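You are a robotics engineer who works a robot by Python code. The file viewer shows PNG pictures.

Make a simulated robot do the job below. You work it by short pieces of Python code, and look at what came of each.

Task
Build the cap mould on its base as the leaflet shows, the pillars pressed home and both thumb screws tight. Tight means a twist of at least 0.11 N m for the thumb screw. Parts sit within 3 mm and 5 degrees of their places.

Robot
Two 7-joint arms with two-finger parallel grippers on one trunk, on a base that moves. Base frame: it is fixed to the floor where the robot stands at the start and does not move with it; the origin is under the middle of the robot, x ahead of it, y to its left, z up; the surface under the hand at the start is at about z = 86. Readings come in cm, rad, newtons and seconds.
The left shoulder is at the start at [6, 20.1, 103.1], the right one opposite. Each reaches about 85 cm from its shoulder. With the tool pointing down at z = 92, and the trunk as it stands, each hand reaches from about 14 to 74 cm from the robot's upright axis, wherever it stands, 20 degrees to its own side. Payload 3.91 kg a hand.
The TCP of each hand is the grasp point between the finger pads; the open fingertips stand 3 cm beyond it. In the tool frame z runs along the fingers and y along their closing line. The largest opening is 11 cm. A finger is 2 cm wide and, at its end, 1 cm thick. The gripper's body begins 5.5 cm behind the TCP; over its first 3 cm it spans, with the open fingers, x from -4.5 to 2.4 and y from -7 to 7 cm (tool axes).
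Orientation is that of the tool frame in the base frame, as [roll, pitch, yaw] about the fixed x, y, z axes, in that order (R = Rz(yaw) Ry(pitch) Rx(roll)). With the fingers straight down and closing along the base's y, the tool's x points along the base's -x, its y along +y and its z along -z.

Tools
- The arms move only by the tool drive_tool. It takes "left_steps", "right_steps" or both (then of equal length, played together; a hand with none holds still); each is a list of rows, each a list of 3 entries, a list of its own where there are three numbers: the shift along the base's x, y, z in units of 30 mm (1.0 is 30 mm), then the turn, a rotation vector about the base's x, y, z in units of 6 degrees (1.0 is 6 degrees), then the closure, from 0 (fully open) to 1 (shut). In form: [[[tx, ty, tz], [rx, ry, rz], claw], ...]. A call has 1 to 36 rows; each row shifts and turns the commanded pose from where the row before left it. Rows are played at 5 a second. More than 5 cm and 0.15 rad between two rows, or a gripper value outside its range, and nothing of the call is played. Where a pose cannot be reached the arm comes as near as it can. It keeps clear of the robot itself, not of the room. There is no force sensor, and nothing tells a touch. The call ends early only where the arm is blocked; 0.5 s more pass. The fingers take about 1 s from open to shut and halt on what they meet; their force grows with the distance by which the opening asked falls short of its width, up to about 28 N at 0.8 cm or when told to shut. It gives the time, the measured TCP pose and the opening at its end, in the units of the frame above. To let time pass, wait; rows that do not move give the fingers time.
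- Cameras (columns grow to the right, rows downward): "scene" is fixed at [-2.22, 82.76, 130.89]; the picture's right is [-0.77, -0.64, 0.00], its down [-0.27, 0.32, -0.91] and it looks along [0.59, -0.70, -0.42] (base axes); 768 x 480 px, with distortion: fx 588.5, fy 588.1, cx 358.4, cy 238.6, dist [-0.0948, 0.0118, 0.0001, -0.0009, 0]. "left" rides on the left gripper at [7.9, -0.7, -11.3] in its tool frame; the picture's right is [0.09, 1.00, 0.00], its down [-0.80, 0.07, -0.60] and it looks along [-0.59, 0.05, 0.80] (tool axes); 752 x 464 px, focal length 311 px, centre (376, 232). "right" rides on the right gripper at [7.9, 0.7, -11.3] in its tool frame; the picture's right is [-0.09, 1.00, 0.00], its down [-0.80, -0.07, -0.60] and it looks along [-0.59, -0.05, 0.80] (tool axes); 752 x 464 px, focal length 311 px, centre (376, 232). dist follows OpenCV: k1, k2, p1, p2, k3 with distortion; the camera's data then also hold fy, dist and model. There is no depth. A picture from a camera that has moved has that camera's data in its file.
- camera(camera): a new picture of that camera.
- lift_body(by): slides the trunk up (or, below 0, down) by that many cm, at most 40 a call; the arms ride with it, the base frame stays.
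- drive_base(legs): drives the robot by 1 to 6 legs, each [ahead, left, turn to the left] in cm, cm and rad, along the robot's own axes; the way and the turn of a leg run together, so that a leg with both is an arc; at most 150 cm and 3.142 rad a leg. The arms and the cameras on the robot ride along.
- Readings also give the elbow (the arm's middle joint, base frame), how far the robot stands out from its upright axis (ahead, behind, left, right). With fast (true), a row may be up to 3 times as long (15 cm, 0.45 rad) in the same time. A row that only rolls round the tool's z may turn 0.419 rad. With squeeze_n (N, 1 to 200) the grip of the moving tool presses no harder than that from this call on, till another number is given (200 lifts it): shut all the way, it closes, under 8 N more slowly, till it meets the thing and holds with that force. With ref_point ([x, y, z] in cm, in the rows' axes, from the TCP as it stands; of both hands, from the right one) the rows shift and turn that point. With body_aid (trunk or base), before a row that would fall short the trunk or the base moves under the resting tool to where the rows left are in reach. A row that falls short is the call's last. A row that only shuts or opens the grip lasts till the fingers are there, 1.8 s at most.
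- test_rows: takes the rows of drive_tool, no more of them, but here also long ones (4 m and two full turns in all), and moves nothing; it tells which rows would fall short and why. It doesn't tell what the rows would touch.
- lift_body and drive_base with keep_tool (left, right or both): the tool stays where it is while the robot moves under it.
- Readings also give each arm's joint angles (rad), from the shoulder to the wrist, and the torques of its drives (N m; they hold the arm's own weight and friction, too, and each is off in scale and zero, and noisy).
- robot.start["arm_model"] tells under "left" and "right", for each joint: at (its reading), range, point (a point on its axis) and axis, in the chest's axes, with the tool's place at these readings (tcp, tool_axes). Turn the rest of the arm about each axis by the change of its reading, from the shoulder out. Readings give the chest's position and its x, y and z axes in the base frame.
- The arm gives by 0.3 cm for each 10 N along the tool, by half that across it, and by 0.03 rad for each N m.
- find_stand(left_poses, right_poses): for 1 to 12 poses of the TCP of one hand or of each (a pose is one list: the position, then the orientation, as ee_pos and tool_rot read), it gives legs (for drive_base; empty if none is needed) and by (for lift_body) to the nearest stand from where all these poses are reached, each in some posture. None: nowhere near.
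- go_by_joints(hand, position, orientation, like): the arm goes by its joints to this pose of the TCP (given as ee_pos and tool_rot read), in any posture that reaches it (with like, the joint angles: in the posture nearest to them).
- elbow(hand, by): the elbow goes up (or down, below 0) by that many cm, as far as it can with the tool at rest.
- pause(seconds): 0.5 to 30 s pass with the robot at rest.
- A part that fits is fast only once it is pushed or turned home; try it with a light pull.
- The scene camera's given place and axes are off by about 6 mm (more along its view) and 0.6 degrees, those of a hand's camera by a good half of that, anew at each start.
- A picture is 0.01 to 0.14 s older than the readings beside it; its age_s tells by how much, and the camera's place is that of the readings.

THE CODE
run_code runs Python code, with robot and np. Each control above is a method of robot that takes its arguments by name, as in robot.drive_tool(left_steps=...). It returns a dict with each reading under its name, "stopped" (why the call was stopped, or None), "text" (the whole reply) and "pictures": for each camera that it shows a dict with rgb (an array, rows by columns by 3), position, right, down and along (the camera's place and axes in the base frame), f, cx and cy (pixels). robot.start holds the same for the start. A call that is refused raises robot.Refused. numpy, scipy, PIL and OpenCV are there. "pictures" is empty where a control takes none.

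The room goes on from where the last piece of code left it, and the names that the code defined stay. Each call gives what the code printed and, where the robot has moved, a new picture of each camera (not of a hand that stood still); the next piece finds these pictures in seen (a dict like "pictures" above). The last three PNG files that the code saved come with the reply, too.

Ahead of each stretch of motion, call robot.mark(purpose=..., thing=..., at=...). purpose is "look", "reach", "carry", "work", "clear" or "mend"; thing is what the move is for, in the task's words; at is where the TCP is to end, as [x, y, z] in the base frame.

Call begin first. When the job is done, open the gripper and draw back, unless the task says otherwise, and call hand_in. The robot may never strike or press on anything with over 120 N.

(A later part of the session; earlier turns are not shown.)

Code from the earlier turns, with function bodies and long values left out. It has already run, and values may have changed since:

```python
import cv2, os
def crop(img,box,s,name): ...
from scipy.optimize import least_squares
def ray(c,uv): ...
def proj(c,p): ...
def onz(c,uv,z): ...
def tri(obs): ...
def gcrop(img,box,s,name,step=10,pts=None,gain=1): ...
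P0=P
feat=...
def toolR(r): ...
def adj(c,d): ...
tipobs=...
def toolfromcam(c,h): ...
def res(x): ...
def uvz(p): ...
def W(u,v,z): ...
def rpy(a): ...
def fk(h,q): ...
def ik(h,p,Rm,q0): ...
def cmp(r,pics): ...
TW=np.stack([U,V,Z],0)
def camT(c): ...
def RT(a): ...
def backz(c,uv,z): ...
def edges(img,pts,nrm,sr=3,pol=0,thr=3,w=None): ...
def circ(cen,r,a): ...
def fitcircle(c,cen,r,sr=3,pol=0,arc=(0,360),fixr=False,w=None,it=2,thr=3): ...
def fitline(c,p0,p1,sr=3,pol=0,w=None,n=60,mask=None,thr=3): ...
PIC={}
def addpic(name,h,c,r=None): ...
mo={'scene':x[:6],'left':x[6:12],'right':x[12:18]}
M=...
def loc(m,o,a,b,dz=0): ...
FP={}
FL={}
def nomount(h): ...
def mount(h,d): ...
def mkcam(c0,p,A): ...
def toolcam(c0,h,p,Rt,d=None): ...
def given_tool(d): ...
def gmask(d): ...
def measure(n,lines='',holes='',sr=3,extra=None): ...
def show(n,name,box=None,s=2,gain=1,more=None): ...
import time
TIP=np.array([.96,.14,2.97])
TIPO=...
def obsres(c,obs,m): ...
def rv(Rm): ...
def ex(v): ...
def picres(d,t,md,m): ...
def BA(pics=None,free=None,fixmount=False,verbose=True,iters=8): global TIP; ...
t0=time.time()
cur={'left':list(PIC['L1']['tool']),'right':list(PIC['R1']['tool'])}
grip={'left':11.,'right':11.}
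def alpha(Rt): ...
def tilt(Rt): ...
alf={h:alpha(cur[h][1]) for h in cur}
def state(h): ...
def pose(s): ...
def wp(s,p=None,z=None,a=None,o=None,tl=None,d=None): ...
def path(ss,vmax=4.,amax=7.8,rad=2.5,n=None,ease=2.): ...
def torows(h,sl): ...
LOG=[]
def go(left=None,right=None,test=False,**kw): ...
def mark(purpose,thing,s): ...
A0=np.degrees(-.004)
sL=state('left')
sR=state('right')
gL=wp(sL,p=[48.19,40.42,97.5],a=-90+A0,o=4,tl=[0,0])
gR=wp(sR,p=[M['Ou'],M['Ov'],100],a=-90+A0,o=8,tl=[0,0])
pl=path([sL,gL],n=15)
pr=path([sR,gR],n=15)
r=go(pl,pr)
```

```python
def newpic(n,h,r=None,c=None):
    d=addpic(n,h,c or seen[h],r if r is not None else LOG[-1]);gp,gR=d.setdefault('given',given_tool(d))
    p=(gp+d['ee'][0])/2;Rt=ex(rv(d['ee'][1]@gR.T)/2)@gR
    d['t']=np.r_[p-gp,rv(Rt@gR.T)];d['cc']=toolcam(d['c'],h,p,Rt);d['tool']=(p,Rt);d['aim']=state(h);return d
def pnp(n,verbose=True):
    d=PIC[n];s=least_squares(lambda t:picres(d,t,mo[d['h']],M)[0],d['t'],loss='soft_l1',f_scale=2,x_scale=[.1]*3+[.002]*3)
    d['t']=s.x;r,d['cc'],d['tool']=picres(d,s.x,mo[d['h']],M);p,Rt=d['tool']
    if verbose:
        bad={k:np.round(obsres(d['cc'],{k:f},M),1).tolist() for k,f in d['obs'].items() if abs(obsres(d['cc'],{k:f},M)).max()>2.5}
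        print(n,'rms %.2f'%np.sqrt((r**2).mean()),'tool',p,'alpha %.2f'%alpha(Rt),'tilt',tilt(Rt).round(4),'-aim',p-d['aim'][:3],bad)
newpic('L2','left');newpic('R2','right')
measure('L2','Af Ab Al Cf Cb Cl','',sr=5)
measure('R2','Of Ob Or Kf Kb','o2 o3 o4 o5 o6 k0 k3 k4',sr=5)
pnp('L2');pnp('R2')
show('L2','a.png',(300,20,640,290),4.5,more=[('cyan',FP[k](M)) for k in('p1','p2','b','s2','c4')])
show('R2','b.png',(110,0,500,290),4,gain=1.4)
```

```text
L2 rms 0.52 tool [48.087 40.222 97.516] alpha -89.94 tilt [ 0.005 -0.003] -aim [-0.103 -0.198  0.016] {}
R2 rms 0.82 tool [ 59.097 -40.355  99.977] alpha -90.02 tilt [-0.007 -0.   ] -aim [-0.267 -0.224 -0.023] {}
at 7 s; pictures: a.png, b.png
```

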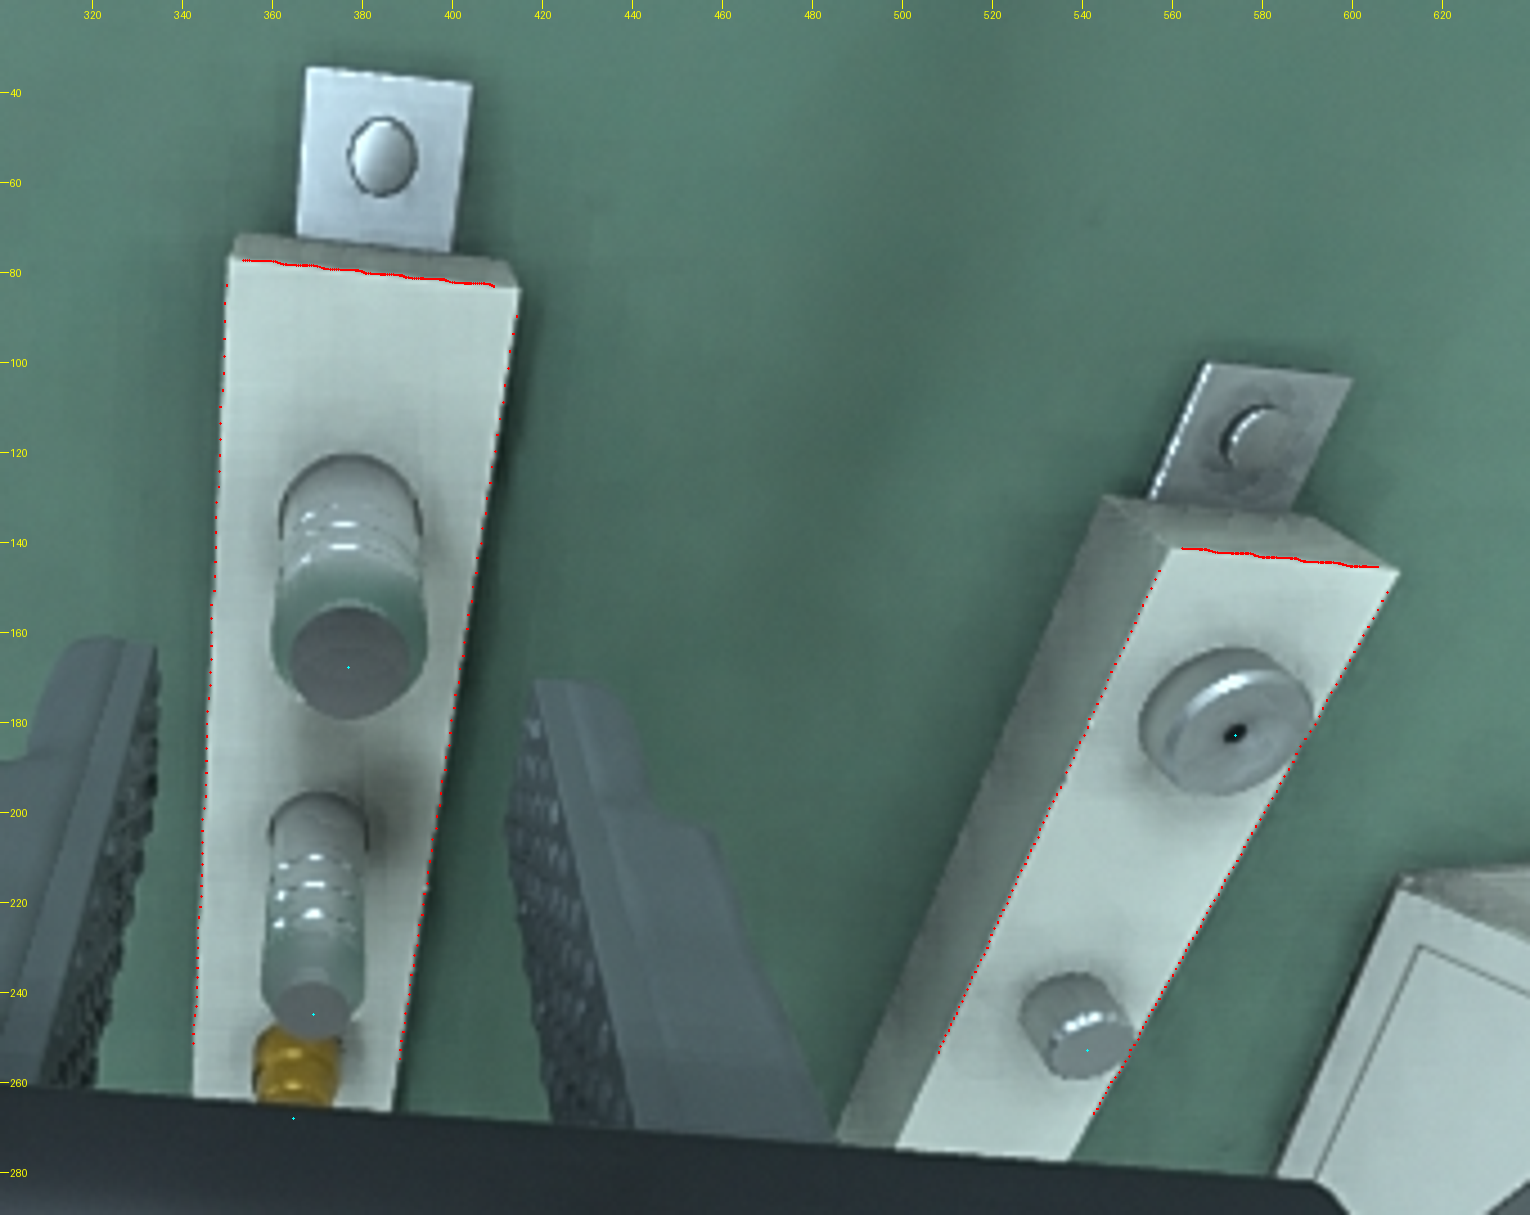

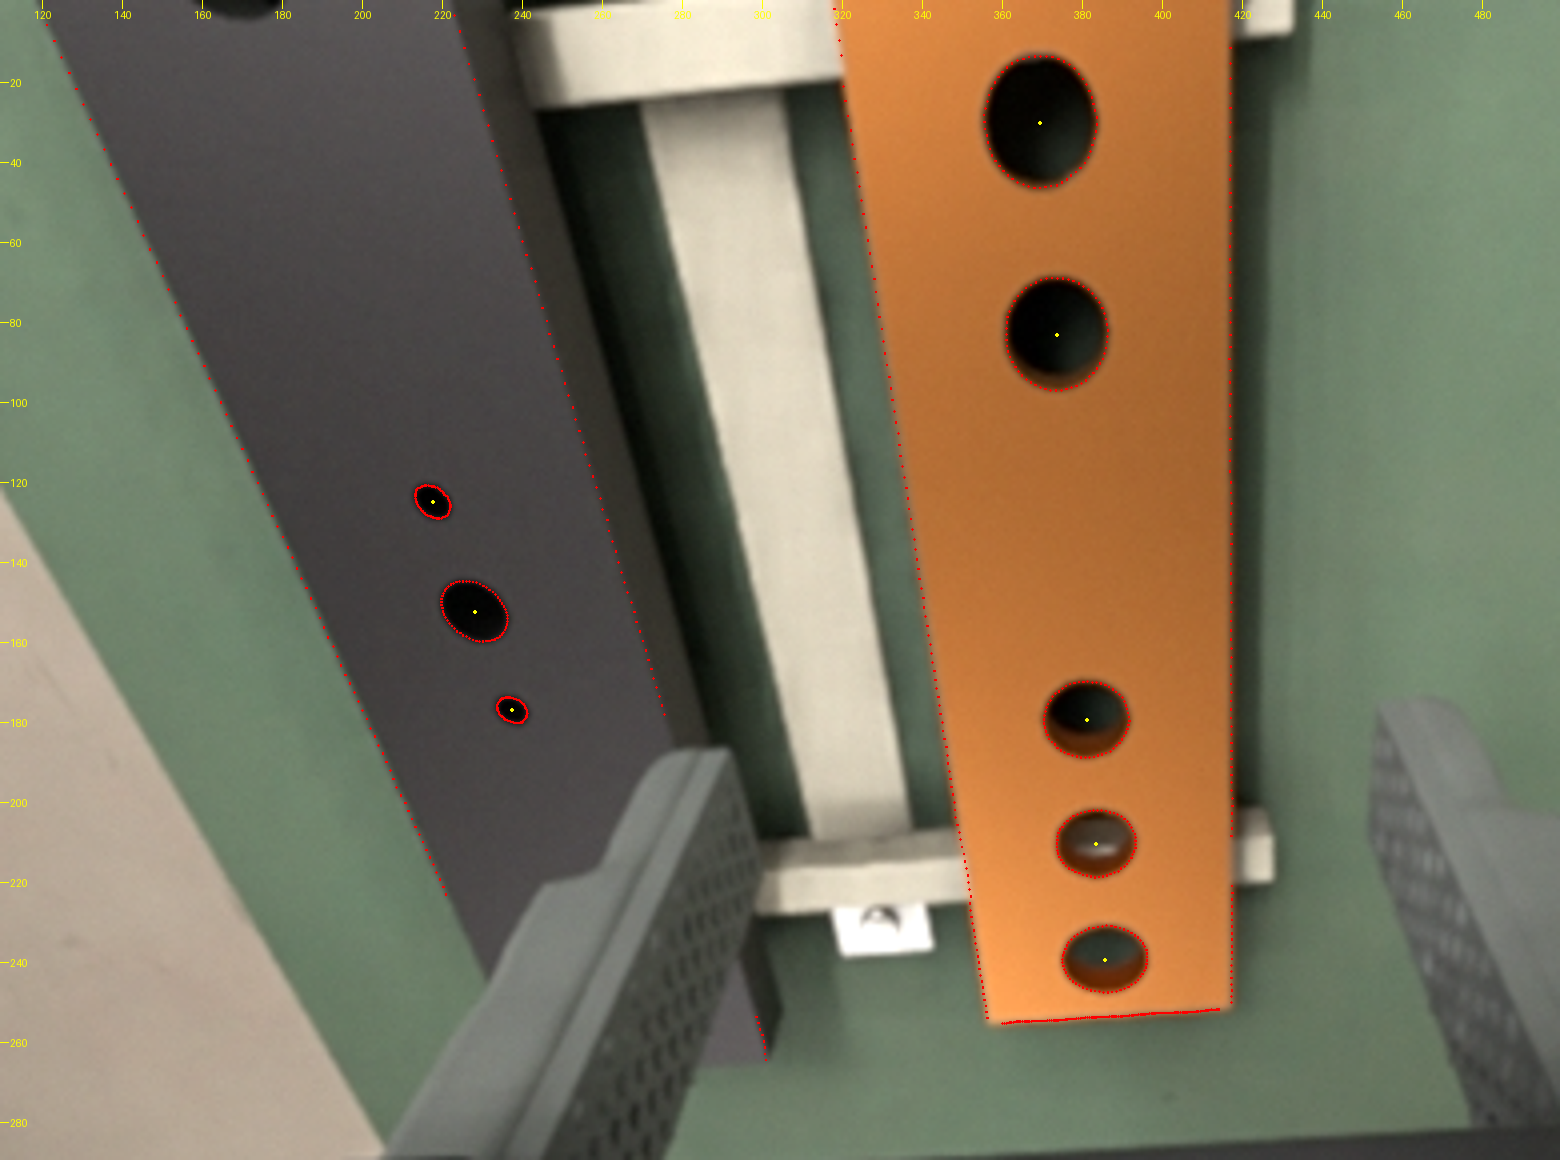

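```python
c=PIC['L2']['cc']
for k,r0 in(('p1',.68),('p2',.5)):
    f=fitcircle(c,FP[k](M),r0,2);print(k,f['cen'],f['r'],f['rms'],f['uv']);f['sig']=.25;PIC['L2']['obs'][k]=f
PIC['L2']['obs']['b']=dict(uv=np.array((573.9,182.6)),sig=.3)
TIPO['left']+=[(4,1,1,(418.5,170.7)),(4,1,-1,(334.2,163.0))]
TIPO['right']+=[(8,1,1,(454.5,175.3)),(8,1,-1,(291.7,186.6))]
BA()
c=PIC['L2']['cc']
for k in('p1','p2'):
    f=fitcircle(c,[M[k+'u'],M[k+'v'],M['Az']],1. if k=='p1' else .8,2,pol=1,arc=(0,180));print(k,'hole',f['cen'],f['r'],f['rms'])
a=np.radians(np.arange(0,360,5))
show('L2','a.png',(340,110,420,270),9,more=[('cyan',circ([M['p1u'],M['p1v'],z],.95,a)) for z in(88.05,92.4)]+[('cyan',circ([M['p2u'],M['p2v'],z],.75,a)) for z in(88.05,92.4)])
print(PIC['L2']['tool'][0],alpha(PIC['L2']['tool'][1]),tilt(PIC['L2']['tool'][1]))
```

```text
p1 [48.194 40.462 93.004] 0.7423761268869851 0.09318119689404208 [377.234 167.221]
p2 [48.165 34.954 92.986] 0.5518480979362951 0.12506051927884873 [368.874 244.433]
S0 rms 0.32 None {}
L0 rms 0.28 [-0.056 -0.002  0.065  0.001  0.001  0.   ] {}
R0 rms 0.52 [-0.015  0.006 -0.13  -0.     0.    -0.   ] {}
L1 rms 0.46 [-0.168 -0.065 -0.019  0.    -0.001 -0.002] {}
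R1 rms 0.45 [ 0.058  0.083 -0.001  0.001  0.    -0.001] {}
L2 rms 0.37 [-0.025 -0.108  0.088  0.001  0.    -0.001] {}
R2 rms 0.42 [ 0.027 -0.039 -0.148  0.001 -0.002  0.001] {}
{'Bu': 53.034, 'Bv': -5.07, 'Ba': -0.004, 'Bz': 89.615, 'BL': 13.006, 'BW': 5.981, 'ha': 9.782, 'hb': 6.588, 'hc': 3.593, 'Au': 48.205, 'Av': 29.912, 'Aa': -0.004, 'Az': 88.018, 'AL': 14.01, 'AW': 2.013, 'Cu': 62.198, 'Cv': 32.858, 'Ca': -0.004, 'Cz': 88.447, 'CL': 8.525, 'CW': 1.814, 'Ou': 59.393, 'Ov': -40.071, 'Oa': -0.005, 'Oz': 88.411, 'OL': 11.517, 'OW': 2.916, 'Ku': 48.427, 'Kv': -40.007, 'Ka': -0.005, 'Kz': 89.433, 'KL': 11.51, 'KW': 2.888, 'kd': 1.993, 'cz': 89.794, 'p1z': 92.932, 'p2z': 92.931, 'sz': 89.743, 'bz': 89.231, 'c1u': 48.104, 'c1v': 17.986, 'c2u': 48.15, 'c2v': 21.936, 'c3u': 48.17, 'c3v': 25.905, 'c4u': 48.207, 'c4v': 29.858, 'p1u': 48.243, 'p1v': 40.42, 'p2u': 48.22, 'p2v': 34.919, 's1u': 62.138, 's1v': 26.812, 's2u': 62.198, 's2v': 32.808, 'bu': 62.257, 'bv': 38.853}
{'scene': array([-0.623,  0.28 ,  1.354,  0.006,  0.001, -0.007]), 'left': array([ 0.116,  0.266,  0.2  , -0.005, -0.003, -0.007]), 'right': array([ 0.085, -0.272, -0.042,  0.004,  0.003, -0.004])} [0.954 0.106 2.951]
sd [0.123 0.158 0.148 0.002 0.001 0.002 0.03  0.061 0.102 0.002 0.001 0.001 0.029 0.06  0.098 0.002 0.001 0.001 0.015 0.027 0.086]
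p1 hole [48.247 40.39  88.018] 1.106725020466579 0.07929238587717591
p2 hole [48.23  34.912 88.018] 0.8994755149277852 0.09544543056841284
[48.134 40.241 97.538] -89.94325452949904 [ 0.005 -0.003]
at 7 s; pictures: a.png
```

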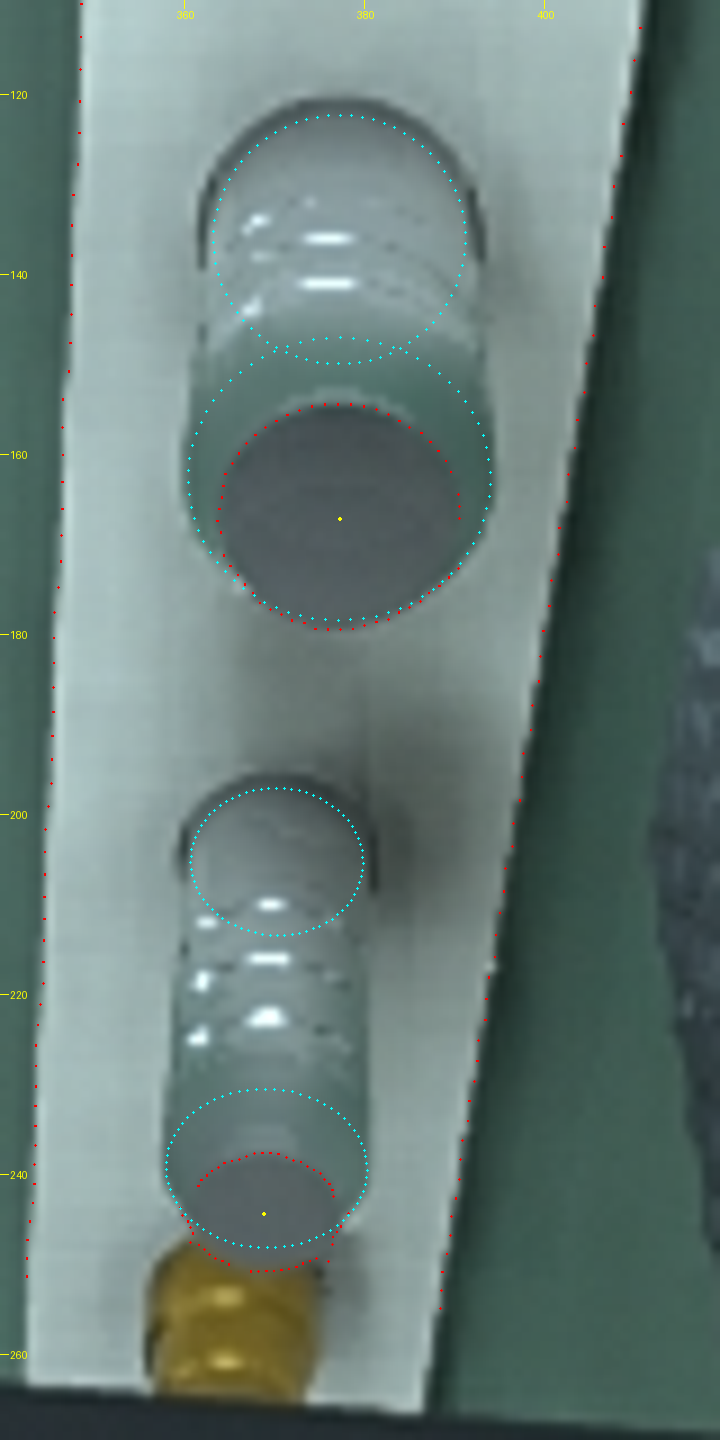

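```python
def adopt(n,rot=True):
    d=PIC[n];h=d['h'];p,Rt=d['tool'];cur[h][0]=p.copy()
    if rot:
        cur[h][1]=Rt.copy();alf[h]+=(alpha(Rt)-alf[h]+180)%360-180
adopt('L2')
s=state('left');g=wp(s,p=[48.245,40.41,93.5],a=-90+A0,tl=[0,0],o=3.2)
mark('reach','thick pillar',g)
r=go(path([s,wp(g,z=96),g],n=5))
```

```text
left aim [ 48.245  40.41   93.5   -90.229] ee-aim [-0.053  0.02   0.03 ] rot [-0.008  0.004 -0.001] open 3.18 q [0.375, 0.14, -0.232, 1.946, -0.323, 0.89, -1.997] tq [-2.6, -8.83, 1.8, -4.0, -0.04, -0.09, 0.04]
t 8.1 stopped None chest z 103.03
at 8 s; pictures: scene, left
```

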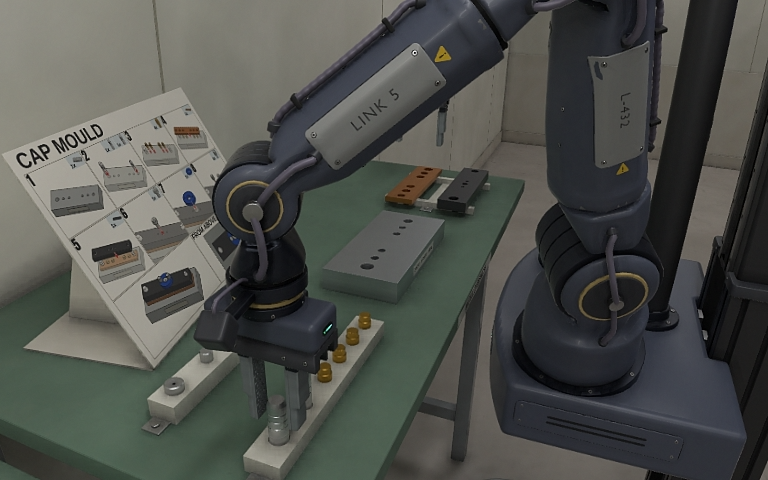

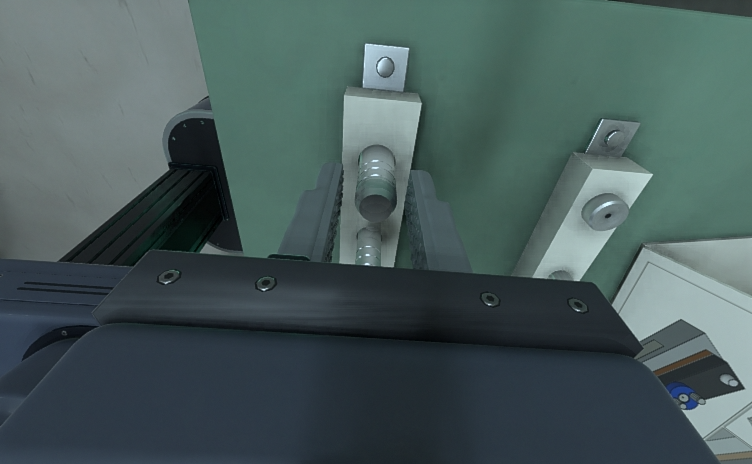

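```python
def darkdot(c,p3,rad=4):
    uv=proj(c,p3);x0,y0=np.round(uv).astype(int);g=c['rgb'][y0-rad:y0+rad+1,x0-rad:x0+rad+1].astype(float).mean(2)
    w=np.clip((np.median(g)+g.min())/2-g,0,None);yy,xx=np.mgrid[-rad:rad+1,-rad:rad+1]
    return dict(uv=np.array([x0+(w*xx).sum()/w.sum(),y0+(w*yy).sum()/w.sum()]),sig=.25)
def rackpic(n,lines='Af Ab Al Cf Cb Cl',bush=True):
    d=newpic(n,'left');measure(n,lines,'',sr=5);pnp(n,False);measure(n,lines,'',sr=2)
    if bush:d['obs']['b']=darkdot(d['cc'],FP['b'](M))
    pnp(n);return d
d=rackpic('L3')
f=fitcircle(d['cc'],FP['p1'](M),.74,2);print(f['cen'],f['r'],f['rms'])
show('L3','a.png',(300,30,680,290),4,more=[('cyan',f['cen'])])
```

```text
L3 rms 0.42 tool [48.21  40.427 93.542] alpha -90.23 tilt [-0.008  0.004] -aim [-0.035  0.017  0.042] {}
[48.236 40.427 92.932] 0.746083551645741 0.15105369382102668
at 8 s; pictures: a.png
```

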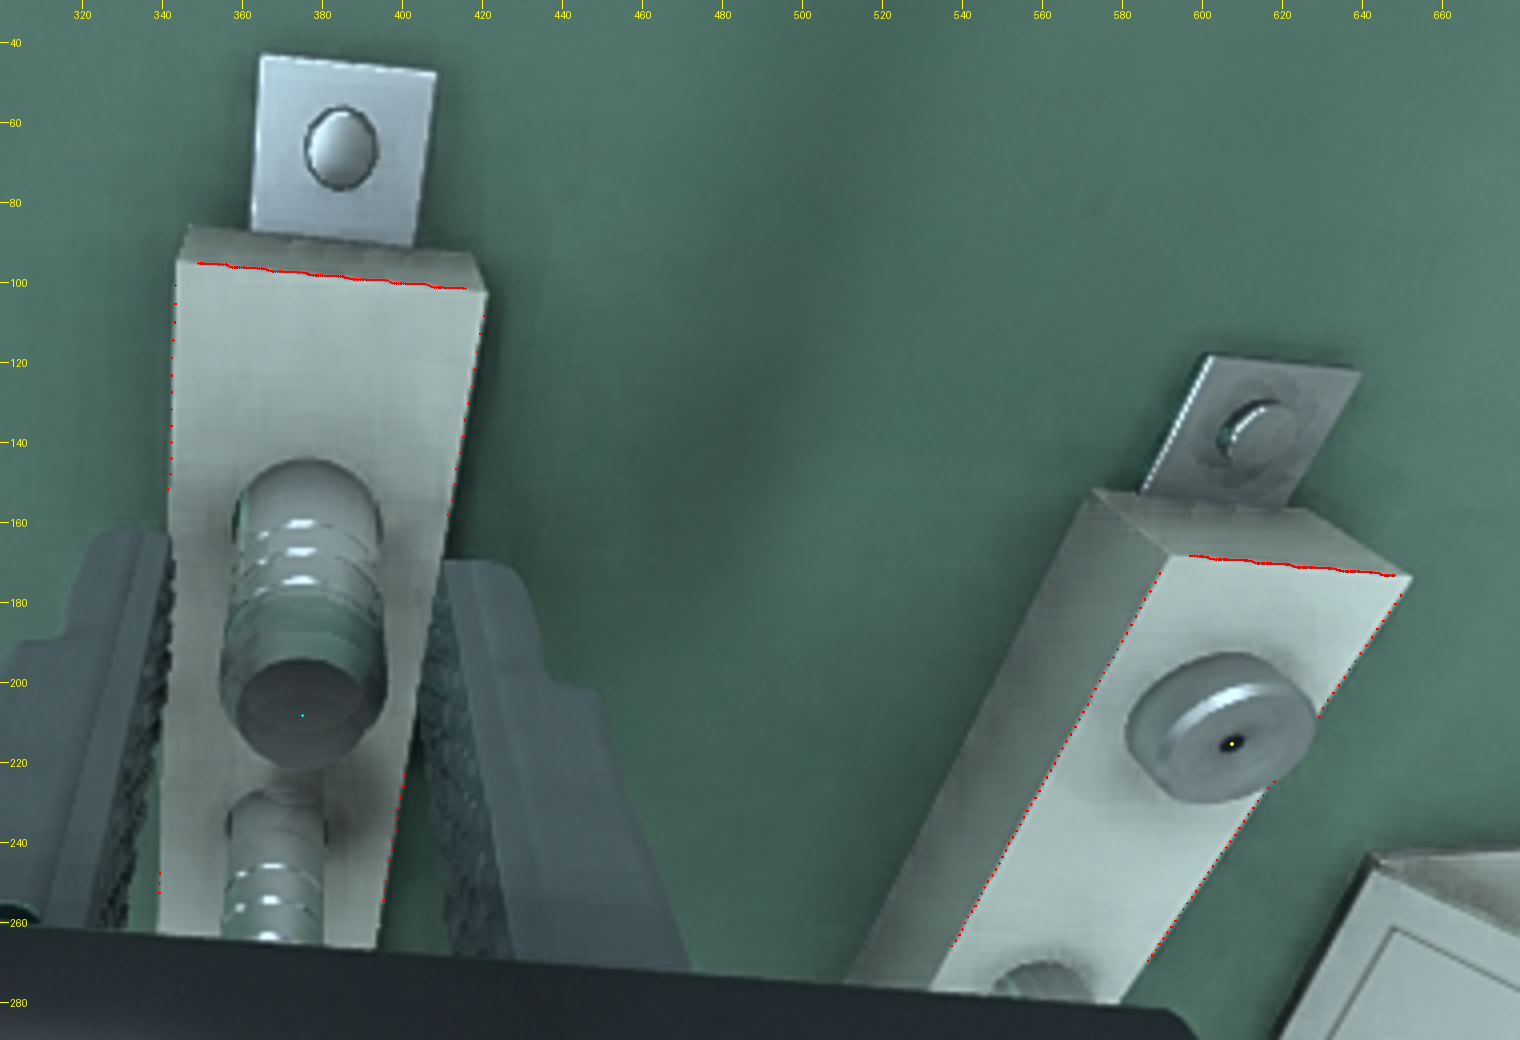

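```python
adopt('L3',rot=False);cur['left'][1]=ex([-.004,.002,0])@RT(alf['left'])
s=state('left');r=go([wp(s,o=0)])
def snap(h): return robot.camera(camera=h)['pictures'][h]
cg=snap('left');rg=r;sg=state('left')
assert 1.5<r['left_opening']<2.2
s=state('left');h1=FP['h1'](M);g=wp(s,p=[h1[0],h1[1],98.0],tl=[0,0])
mark('carry','thick pillar',g)
r=go(path([s,wp(s,z=103.5),wp(g,z=102),g],rad=4))
```

```text
left aim [ 48.21   40.427  93.542 -90.229] ee-aim [ 0.112 -0.081 -0.102] rot [-0.004  0.004 -0.001] open 1.89 q [0.375, 0.145, -0.232, 1.943, -0.323, 0.888, -1.997] tq [-2.72, -9.09, 1.91, -4.24, 0.03, -0.03, -0.01]
t 8.9 stopped None chest z 103.03
left aim [ 53.073   4.712  98.    -90.229] ee-aim [0.201 0.007 0.16 ] rot [-0.001  0.006 -0.009] open 1.88 q [-0.281, 0.405, 0.279, 1.922, -0.461, 1.073, -0.763] tq [-3.79, -9.26, 2.8, -5.3, 0.02, 0.09, -0.06]
t 12.8 stopped None chest z 103.03
at 13 s; pictures: scene, left
```

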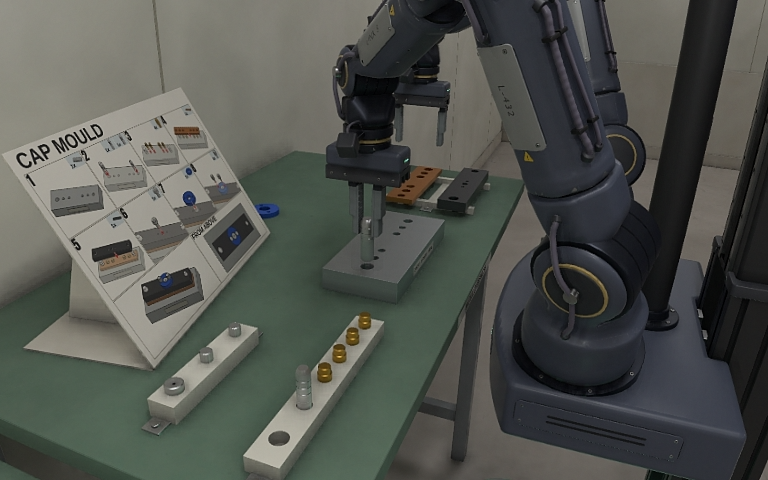

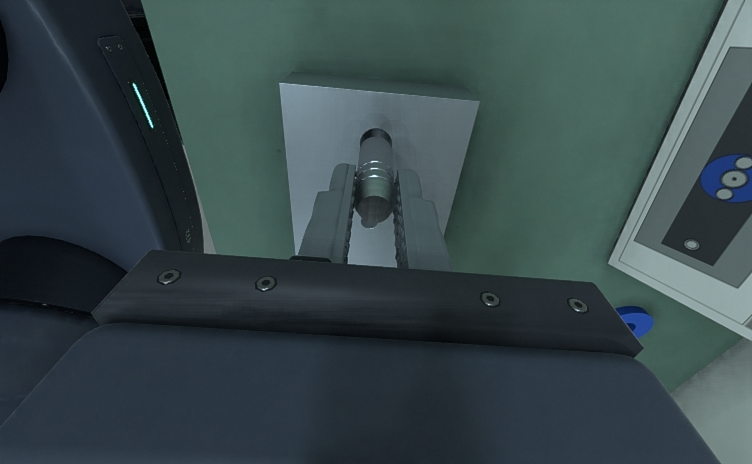

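```python
d=newpic('L4','left',rg,cg);d['aim']=sg
measure('L4','Af Ab Al Cf Cb Cl','',sr=4);d['obs']['b']=darkdot(d['cc'],FP['b'](M));pnp('L4')
f=fitcircle(d['cc'],FP['p1'](M),.74,2);print(f['cen'],f['r'],f['rms'],f['uv'])
p,Rt=d['tool'];top=Rt.T@(f['cen']-p);ax=Rt.T@np.array([0,0,-1.]);print('top in tool',top,'axis',ax)
d=newpic('L5','left');measure('L5','Bf Bb Bl','',sr=5);pnp('L5')
f=fitcircle(d['cc'],FP['h1'](M),1.02,2,pol=1,arc=(25,155),fixr=True);print(f['cen']-FP['h1'](M),f['rms']);f['sig']=.3;d['obs']['h1']=f;pnp('L5')
p,Rt=d['tool'];T5=p+Rt@top;AX=Rt@ax
f=fitcircle(d['cc'],T5,.74,2);print('top now',f['cen'],T5,f['uv'])
show('L5','a.png',(330,110,420,240),10,gain=1.4,more=[('cyan',circ(T5+AX*l,1.,a[::2])) for l in(6.4,)]+[('lime',circ(T5,.74,a[::2]))])
show('L4','b.png',(330,110,420,240),10,gain=1.4)
gcrop(seen['scene']['rgb'],(340,200,400,280),14,'c.png',gain=1.5,pts=[proj(PIC['S0']['cc'],T5+AX*l) for l in range(8)])
```

```text
L4 rms 0.50 tool [48.308 40.447 93.496] alpha -90.23 tilt [-0.008  0.006] -aim [ 0.098  0.02  -0.047] {}
[48.294 40.414 92.932] 0.7446865777501287 0.09899391794703988 [374.17  209.457]
top in tool [-0.029 -0.011  0.564] axis [0.008 0.006 1.   ]
L5 rms 0.54 tool [53.115  4.727 98.081] alpha -90.67 tilt [-0.001  0.006] -aim [0.041 0.015 0.081] {}
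[-0.017  0.045  0.   ] 0.07974321922464107
L5 rms 0.69 tool [53.119  4.721 98.092] alpha -90.67 tilt [-0.001  0.006] -aim [0.046 0.01  0.092] {}
top now [53.098  4.694 97.528] [53.105  4.693 97.528] [374.032 209.429]
at 13 s; pictures: a.png, b.png, c.png
```

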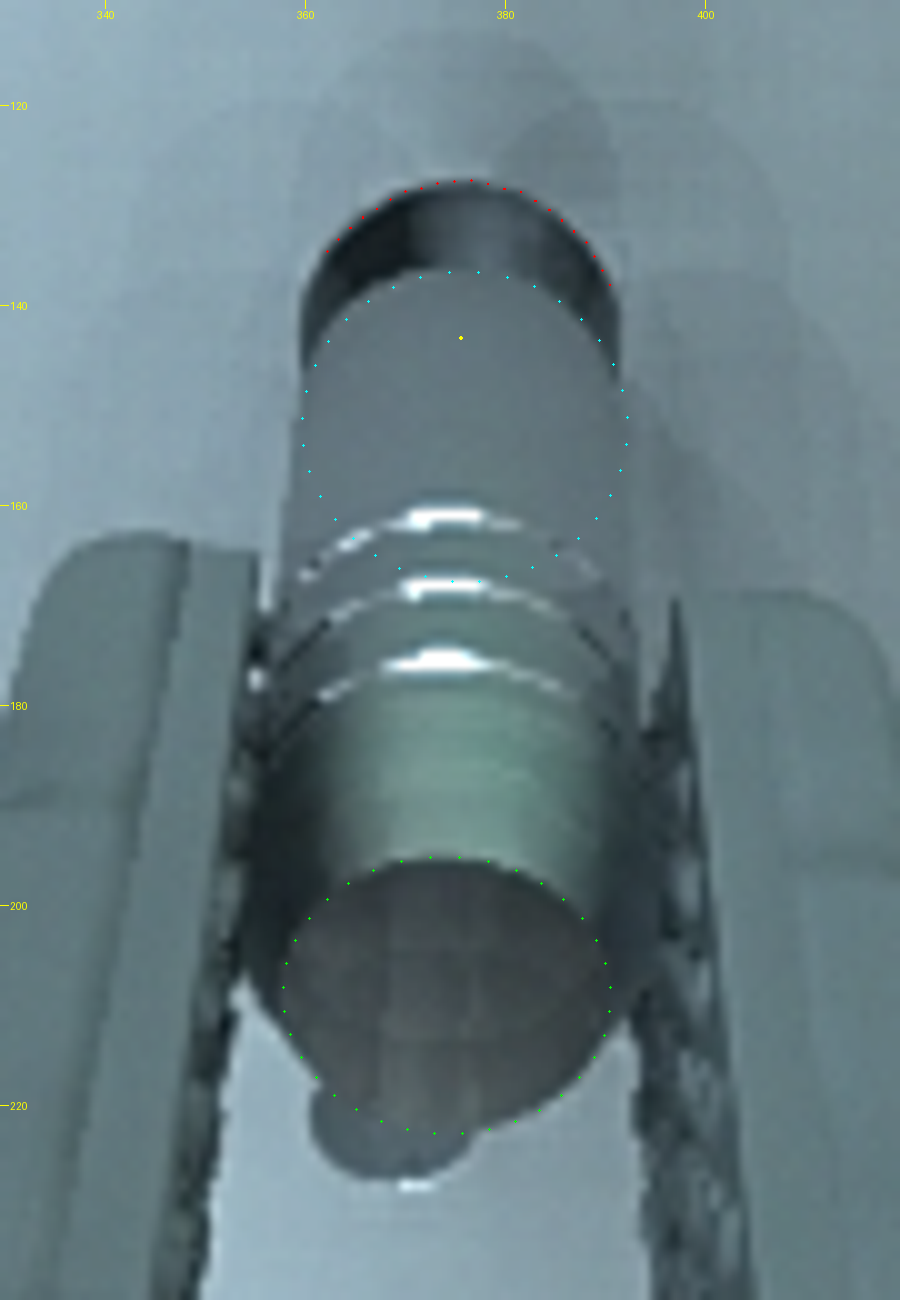

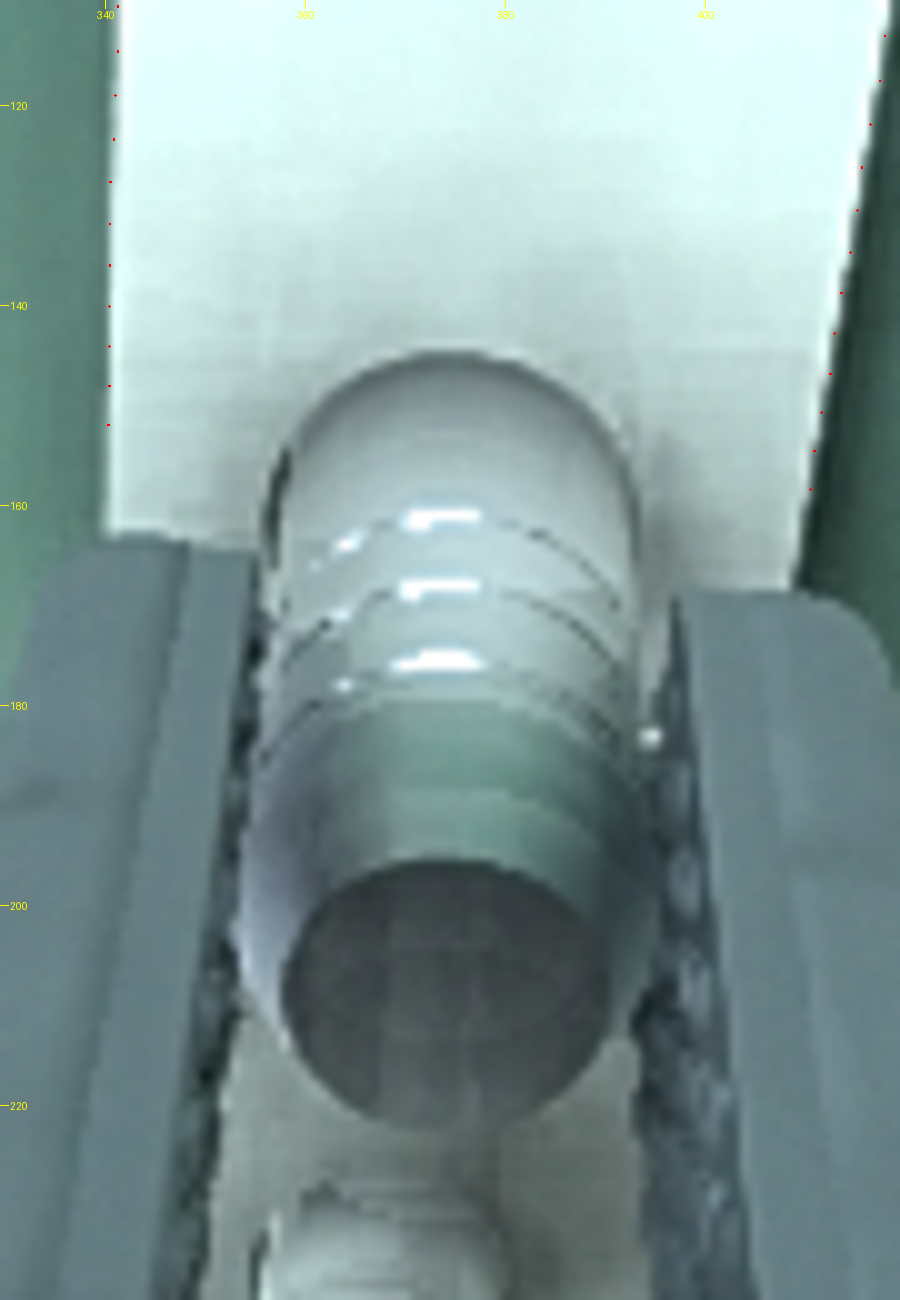

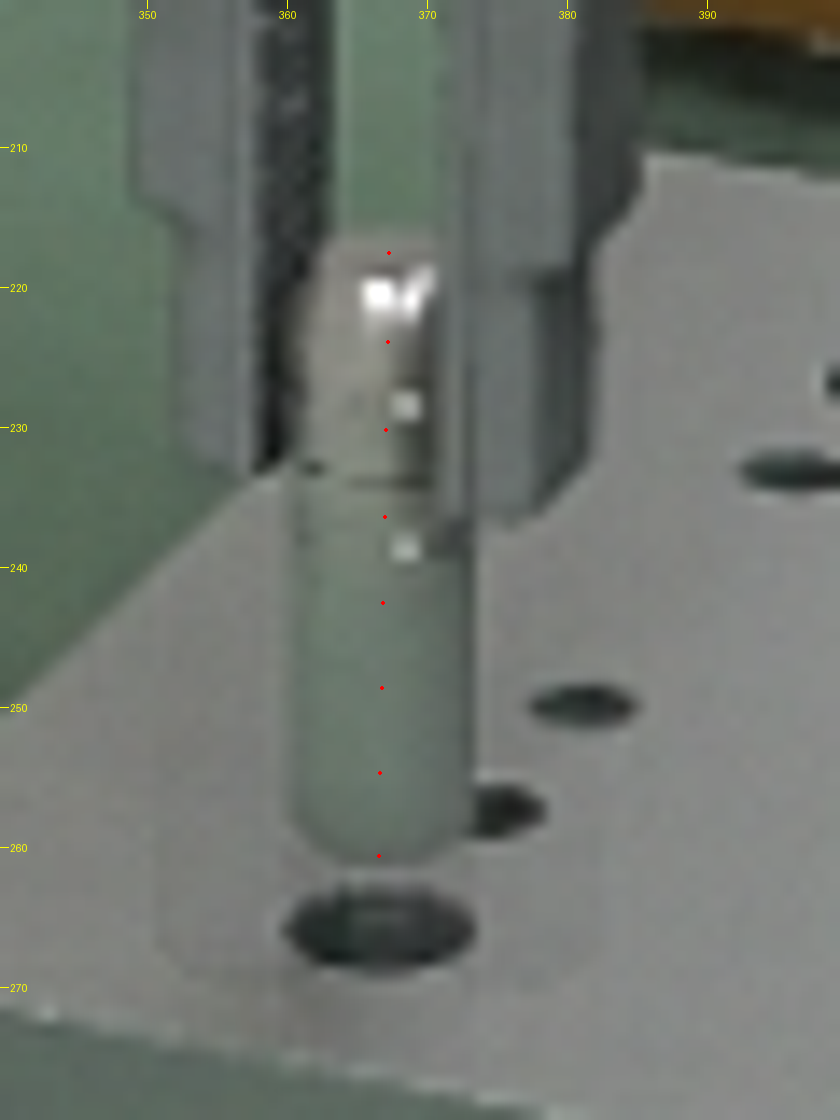

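```python
adopt('L5',rot=False)
s=state('left');g=wp(s,d=[-.035,0,0],z=95.9)
mark('work','thick pillar',wp(g,z=93.5))
r=go(path([s,wp(g,z=97.3),g],n=5,ease=1))
e=TW@np.array(r['left_ee_pos'])-g[:3]
if e[2]<.35:
    s=state('left');r=go(path([s,wp(s,z=94.2)],n=4,ease=1))
```

```text
left aim [ 53.084   4.721  95.9   -90.229] ee-aim [-0.003  0.017 -0.12 ] rot [ 0.001 -0.003 -0.007] open 1.88 q [-0.281, 0.438, 0.262, 1.96, -0.497, 1.0, -0.733] tq [-3.68, -10.17, 2.76, -3.88, 0.07, 0.19, 0.05]
t 14.2 stopped None chest z 103.11
left aim [ 53.084   4.721  94.2   -90.229] ee-aim [0.031 0.027 0.01 ] rot [ 0.001 -0.005 -0.007] open 1.88 q [-0.279, 0.468, 0.248, 1.981, -0.522, 0.949, -0.714] tq [-3.6, -8.73, 2.85, -3.41, 0.35, 0.25, -0.03]
t 15.4 stopped None chest z 103.11
at 15 s; pictures: scene, left
```

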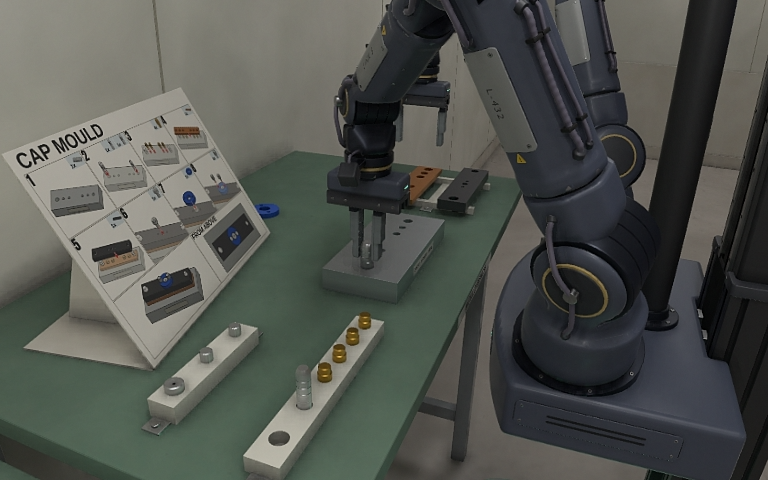

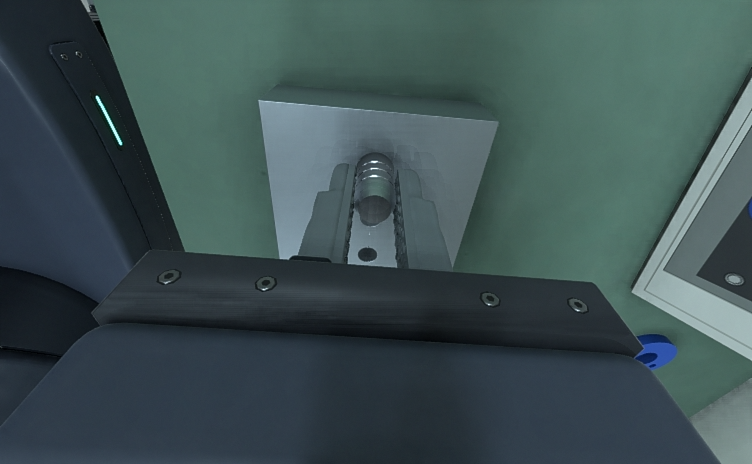

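```python
def basepic(n,lines='Bf Bb Bl',holes='',h='left'):
    d=newpic(n,h);measure(n,lines,holes,sr=5);pnp(n,False);measure(n,lines,holes,sr=2);pnp(n);return d
def pilltop(d,hole,r,z0):
    best=None;p=FP[hole](M).copy()
    for it in range(3):
        f=fitcircle(d['cc'],[p[0],p[1],z0],r,4 if it==0 else 2,fixr=True)
        o,dr=ray(d['cc'],f['uv']);t=(p[:2]-o[:2])@dr[:2]/(dr[:2]@dr[:2]);q=o+t*dr;z0=q[2]
    print('top',q,'over base %.3f'%(q[2]-M['Bz']),'below TCP %.3f'%(d['tool'][0][2]-q[2]),'uv',f['uv'],'rms %.2f'%f['rms']);return q
d=basepic('L6',holes='h3');pilltop(d,'h1',.745,d['tool'][0][2]-.56)
s=state('left');r=go(path([s,wp(s,z=93.0)],n=4,ease=1))
d=basepic('L7');pilltop(d,'h1',.745,d['tool'][0][2]-.56)
```

```text
L6 rms 0.67 tool [53.069  4.744 94.227] alpha -90.51 tilt [ 0.001 -0.003] -aim [-0.015  0.023  0.027] {}
top [53.058  4.711 93.64 ] over base 4.025 below TCP 0.587 uv [374.13  209.276] rms 0.12
left aim [ 53.084   4.721  93.    -90.229] ee-aim [0.024 0.072 0.76 ] rot [ 0.001 -0.005 -0.007] open 1.93 q [-0.278, 0.48, 0.244, 1.981, -0.529, 0.939, -0.712] tq [-1.58, -2.93, 0.23, 0.69, -0.01, -0.42, 0.02]
t 16.5 stopped None chest z 103.01
L7 rms 1.10 tool [53.055  4.741 94.219] alpha -90.58 tilt [ 0.001 -0.004] -aim [-0.029  0.02   1.219] {}
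top [53.045  4.71  93.635] over base 4.020 below TCP 0.584 uv [374.129 209.277] rms 0.12
at 17 s; pictures: scene, left
```

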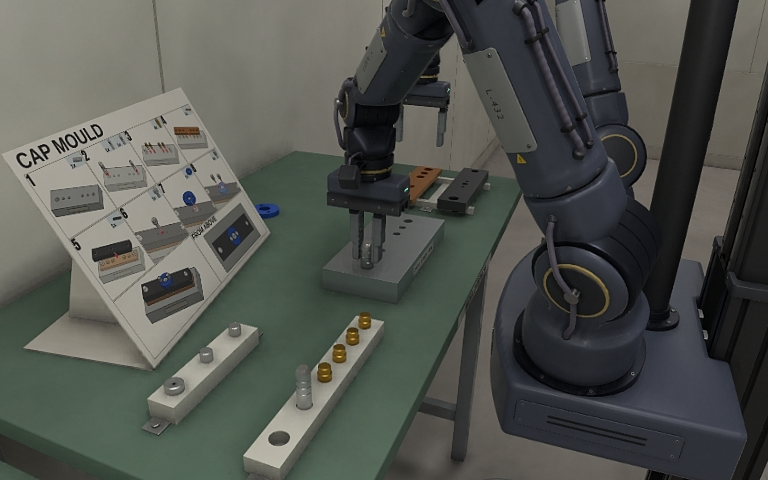

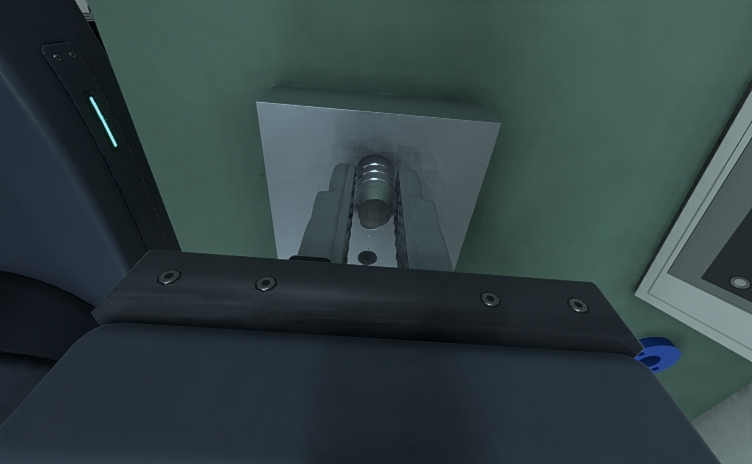

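```python
def basepic(n,lines='Bf Bb Bl',holes='',h='left'):
    d=newpic(n,h,c=snap(h));measure(n,lines,holes,sr=5);pnp(n,False);measure(n,lines,holes,sr=2);pnp(n);return d
d=basepic('L7');pilltop(d,'h1',.745,d['tool'][0][2]-.45)
def jac(h,r):
    q=np.array(r[h+'_joint angles']);p0,R0=fk(h,q);J=np.zeros((6,7))
    for i in range(7):
        q2=q.copy();q2[i]+=1e-5;p,Rm=fk(h,q2);J[:3,i]=(p-p0)/1e-5/100;J[3:,i]=rv(Rm@R0.T)/1e-5
    return J
def force(h,r,r0):
    dt=np.array(r[h+'_joint torques'])-r0[h+'_joint torques'];w=1/np.array([.3,.6,.3,.3,.08,.08,.05])
    return np.linalg.lstsq(jac(h,r).T*w[:,None],dt*w,rcond=None)[0]
print(force('left',LOG[-1],LOG[-3]))
show('L7','a.png',(330,110,420,240),8,gain=1.4)
```

```text
L7 rms 0.48 tool [53.062  4.708 93.863] alpha -90.63 tilt [ 0.001 -0.004] -aim [-0.022 -0.014  0.863] {}
top [53.05   4.71  93.634] over base 4.020 below TCP 0.229 uv [374.108 212.958] rms 0.12
[  2.255  -1.957 -24.701   0.      0.      0.   ]
at 17 s; pictures: a.png
```

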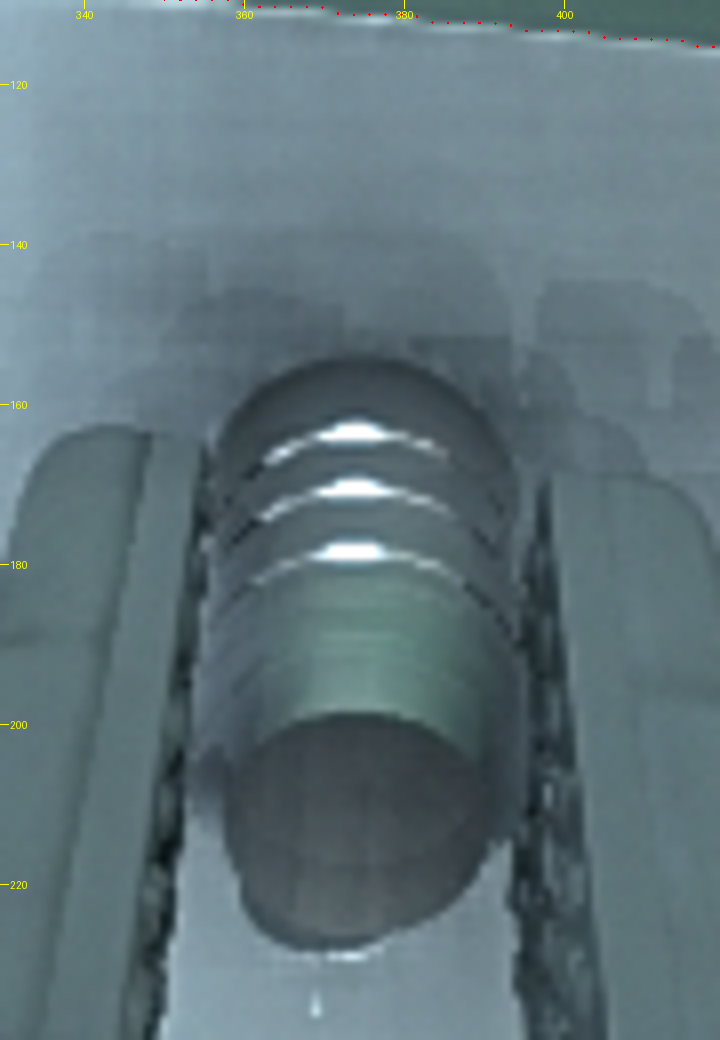

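```python
s=state('left');mark('work','thick pillar',wp(s,z=96))
a1=wp(s,z=93.9);a2=wp(a1,o=3.0);up=wp(a2,z=97.3)
rows=[a1,a2]+path([a2,up],n=3,ease=1)+[wp(up,o=0)]
r=go(rows);r_free=r
s=state('left');r=go(path([s,wp(s,z=95.0)],n=6,ease=1))
d=basepic('L8');print(force('left',r,r_free),'tip over base',d['tool'][0][2]-3-M['Bz'])
```

```text
left aim [ 53.084   4.721  97.3   -90.229] ee-aim [ 0.018  0.116 -0.17 ] rot [ 0.001 -0.003 -0.009] open 0.01 q [-0.283, 0.414, 0.272, 1.941, -0.476, 1.042, -0.749] tq [-3.84, -9.07, 2.76, -4.6, 0.03, 0.02, 0.01]
t 19.2 stopped None chest z 103.12
left aim [ 53.084   4.721  95.    -90.229] ee-aim [-0.014  0.115  1.63 ] rot [ 0.001 -0.008 -0.008] open 0.01 q [-0.281, 0.429, 0.267, 1.948, -0.49, 1.018, -0.742] tq [0.13, 4.59, -1.2, 3.26, -0.2, -1.46, 0.02]
t 20.6 stopped None chest z 103.17
L8 rms 0.55 tool [52.983  4.774 96.623] alpha -90.66 tilt [ 0.    -0.006] -aim [-0.101  0.053  1.623] {}
[  5.926  -4.641 -43.784   0.      0.      0.   ] tip over base 4.008684893751294
at 21 s; pictures: scene, left
```

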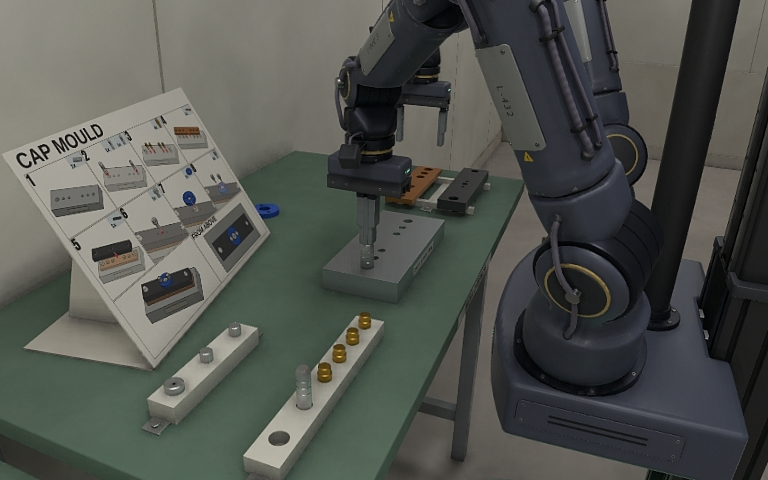

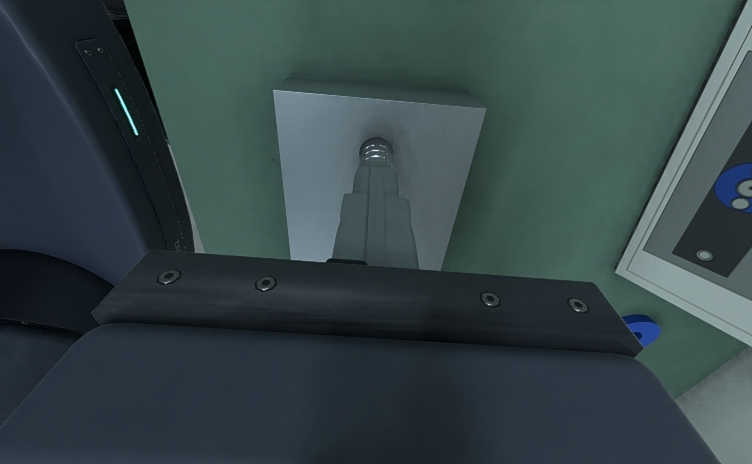

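```python
gcrop(PIC['L2']['c']['rgb'],(590,265,752,420),8,'a.png',gain=1.2)
gcrop(P0['right']['rgb'],(590,200,705,260),12,'b.png',gain=1.2)
gcrop(P0['scene']['rgb'],(135,260,210,330),16,'c.png',gain=1.4)
```

```text
at 21 s; pictures: a.png, b.png, c.png
```

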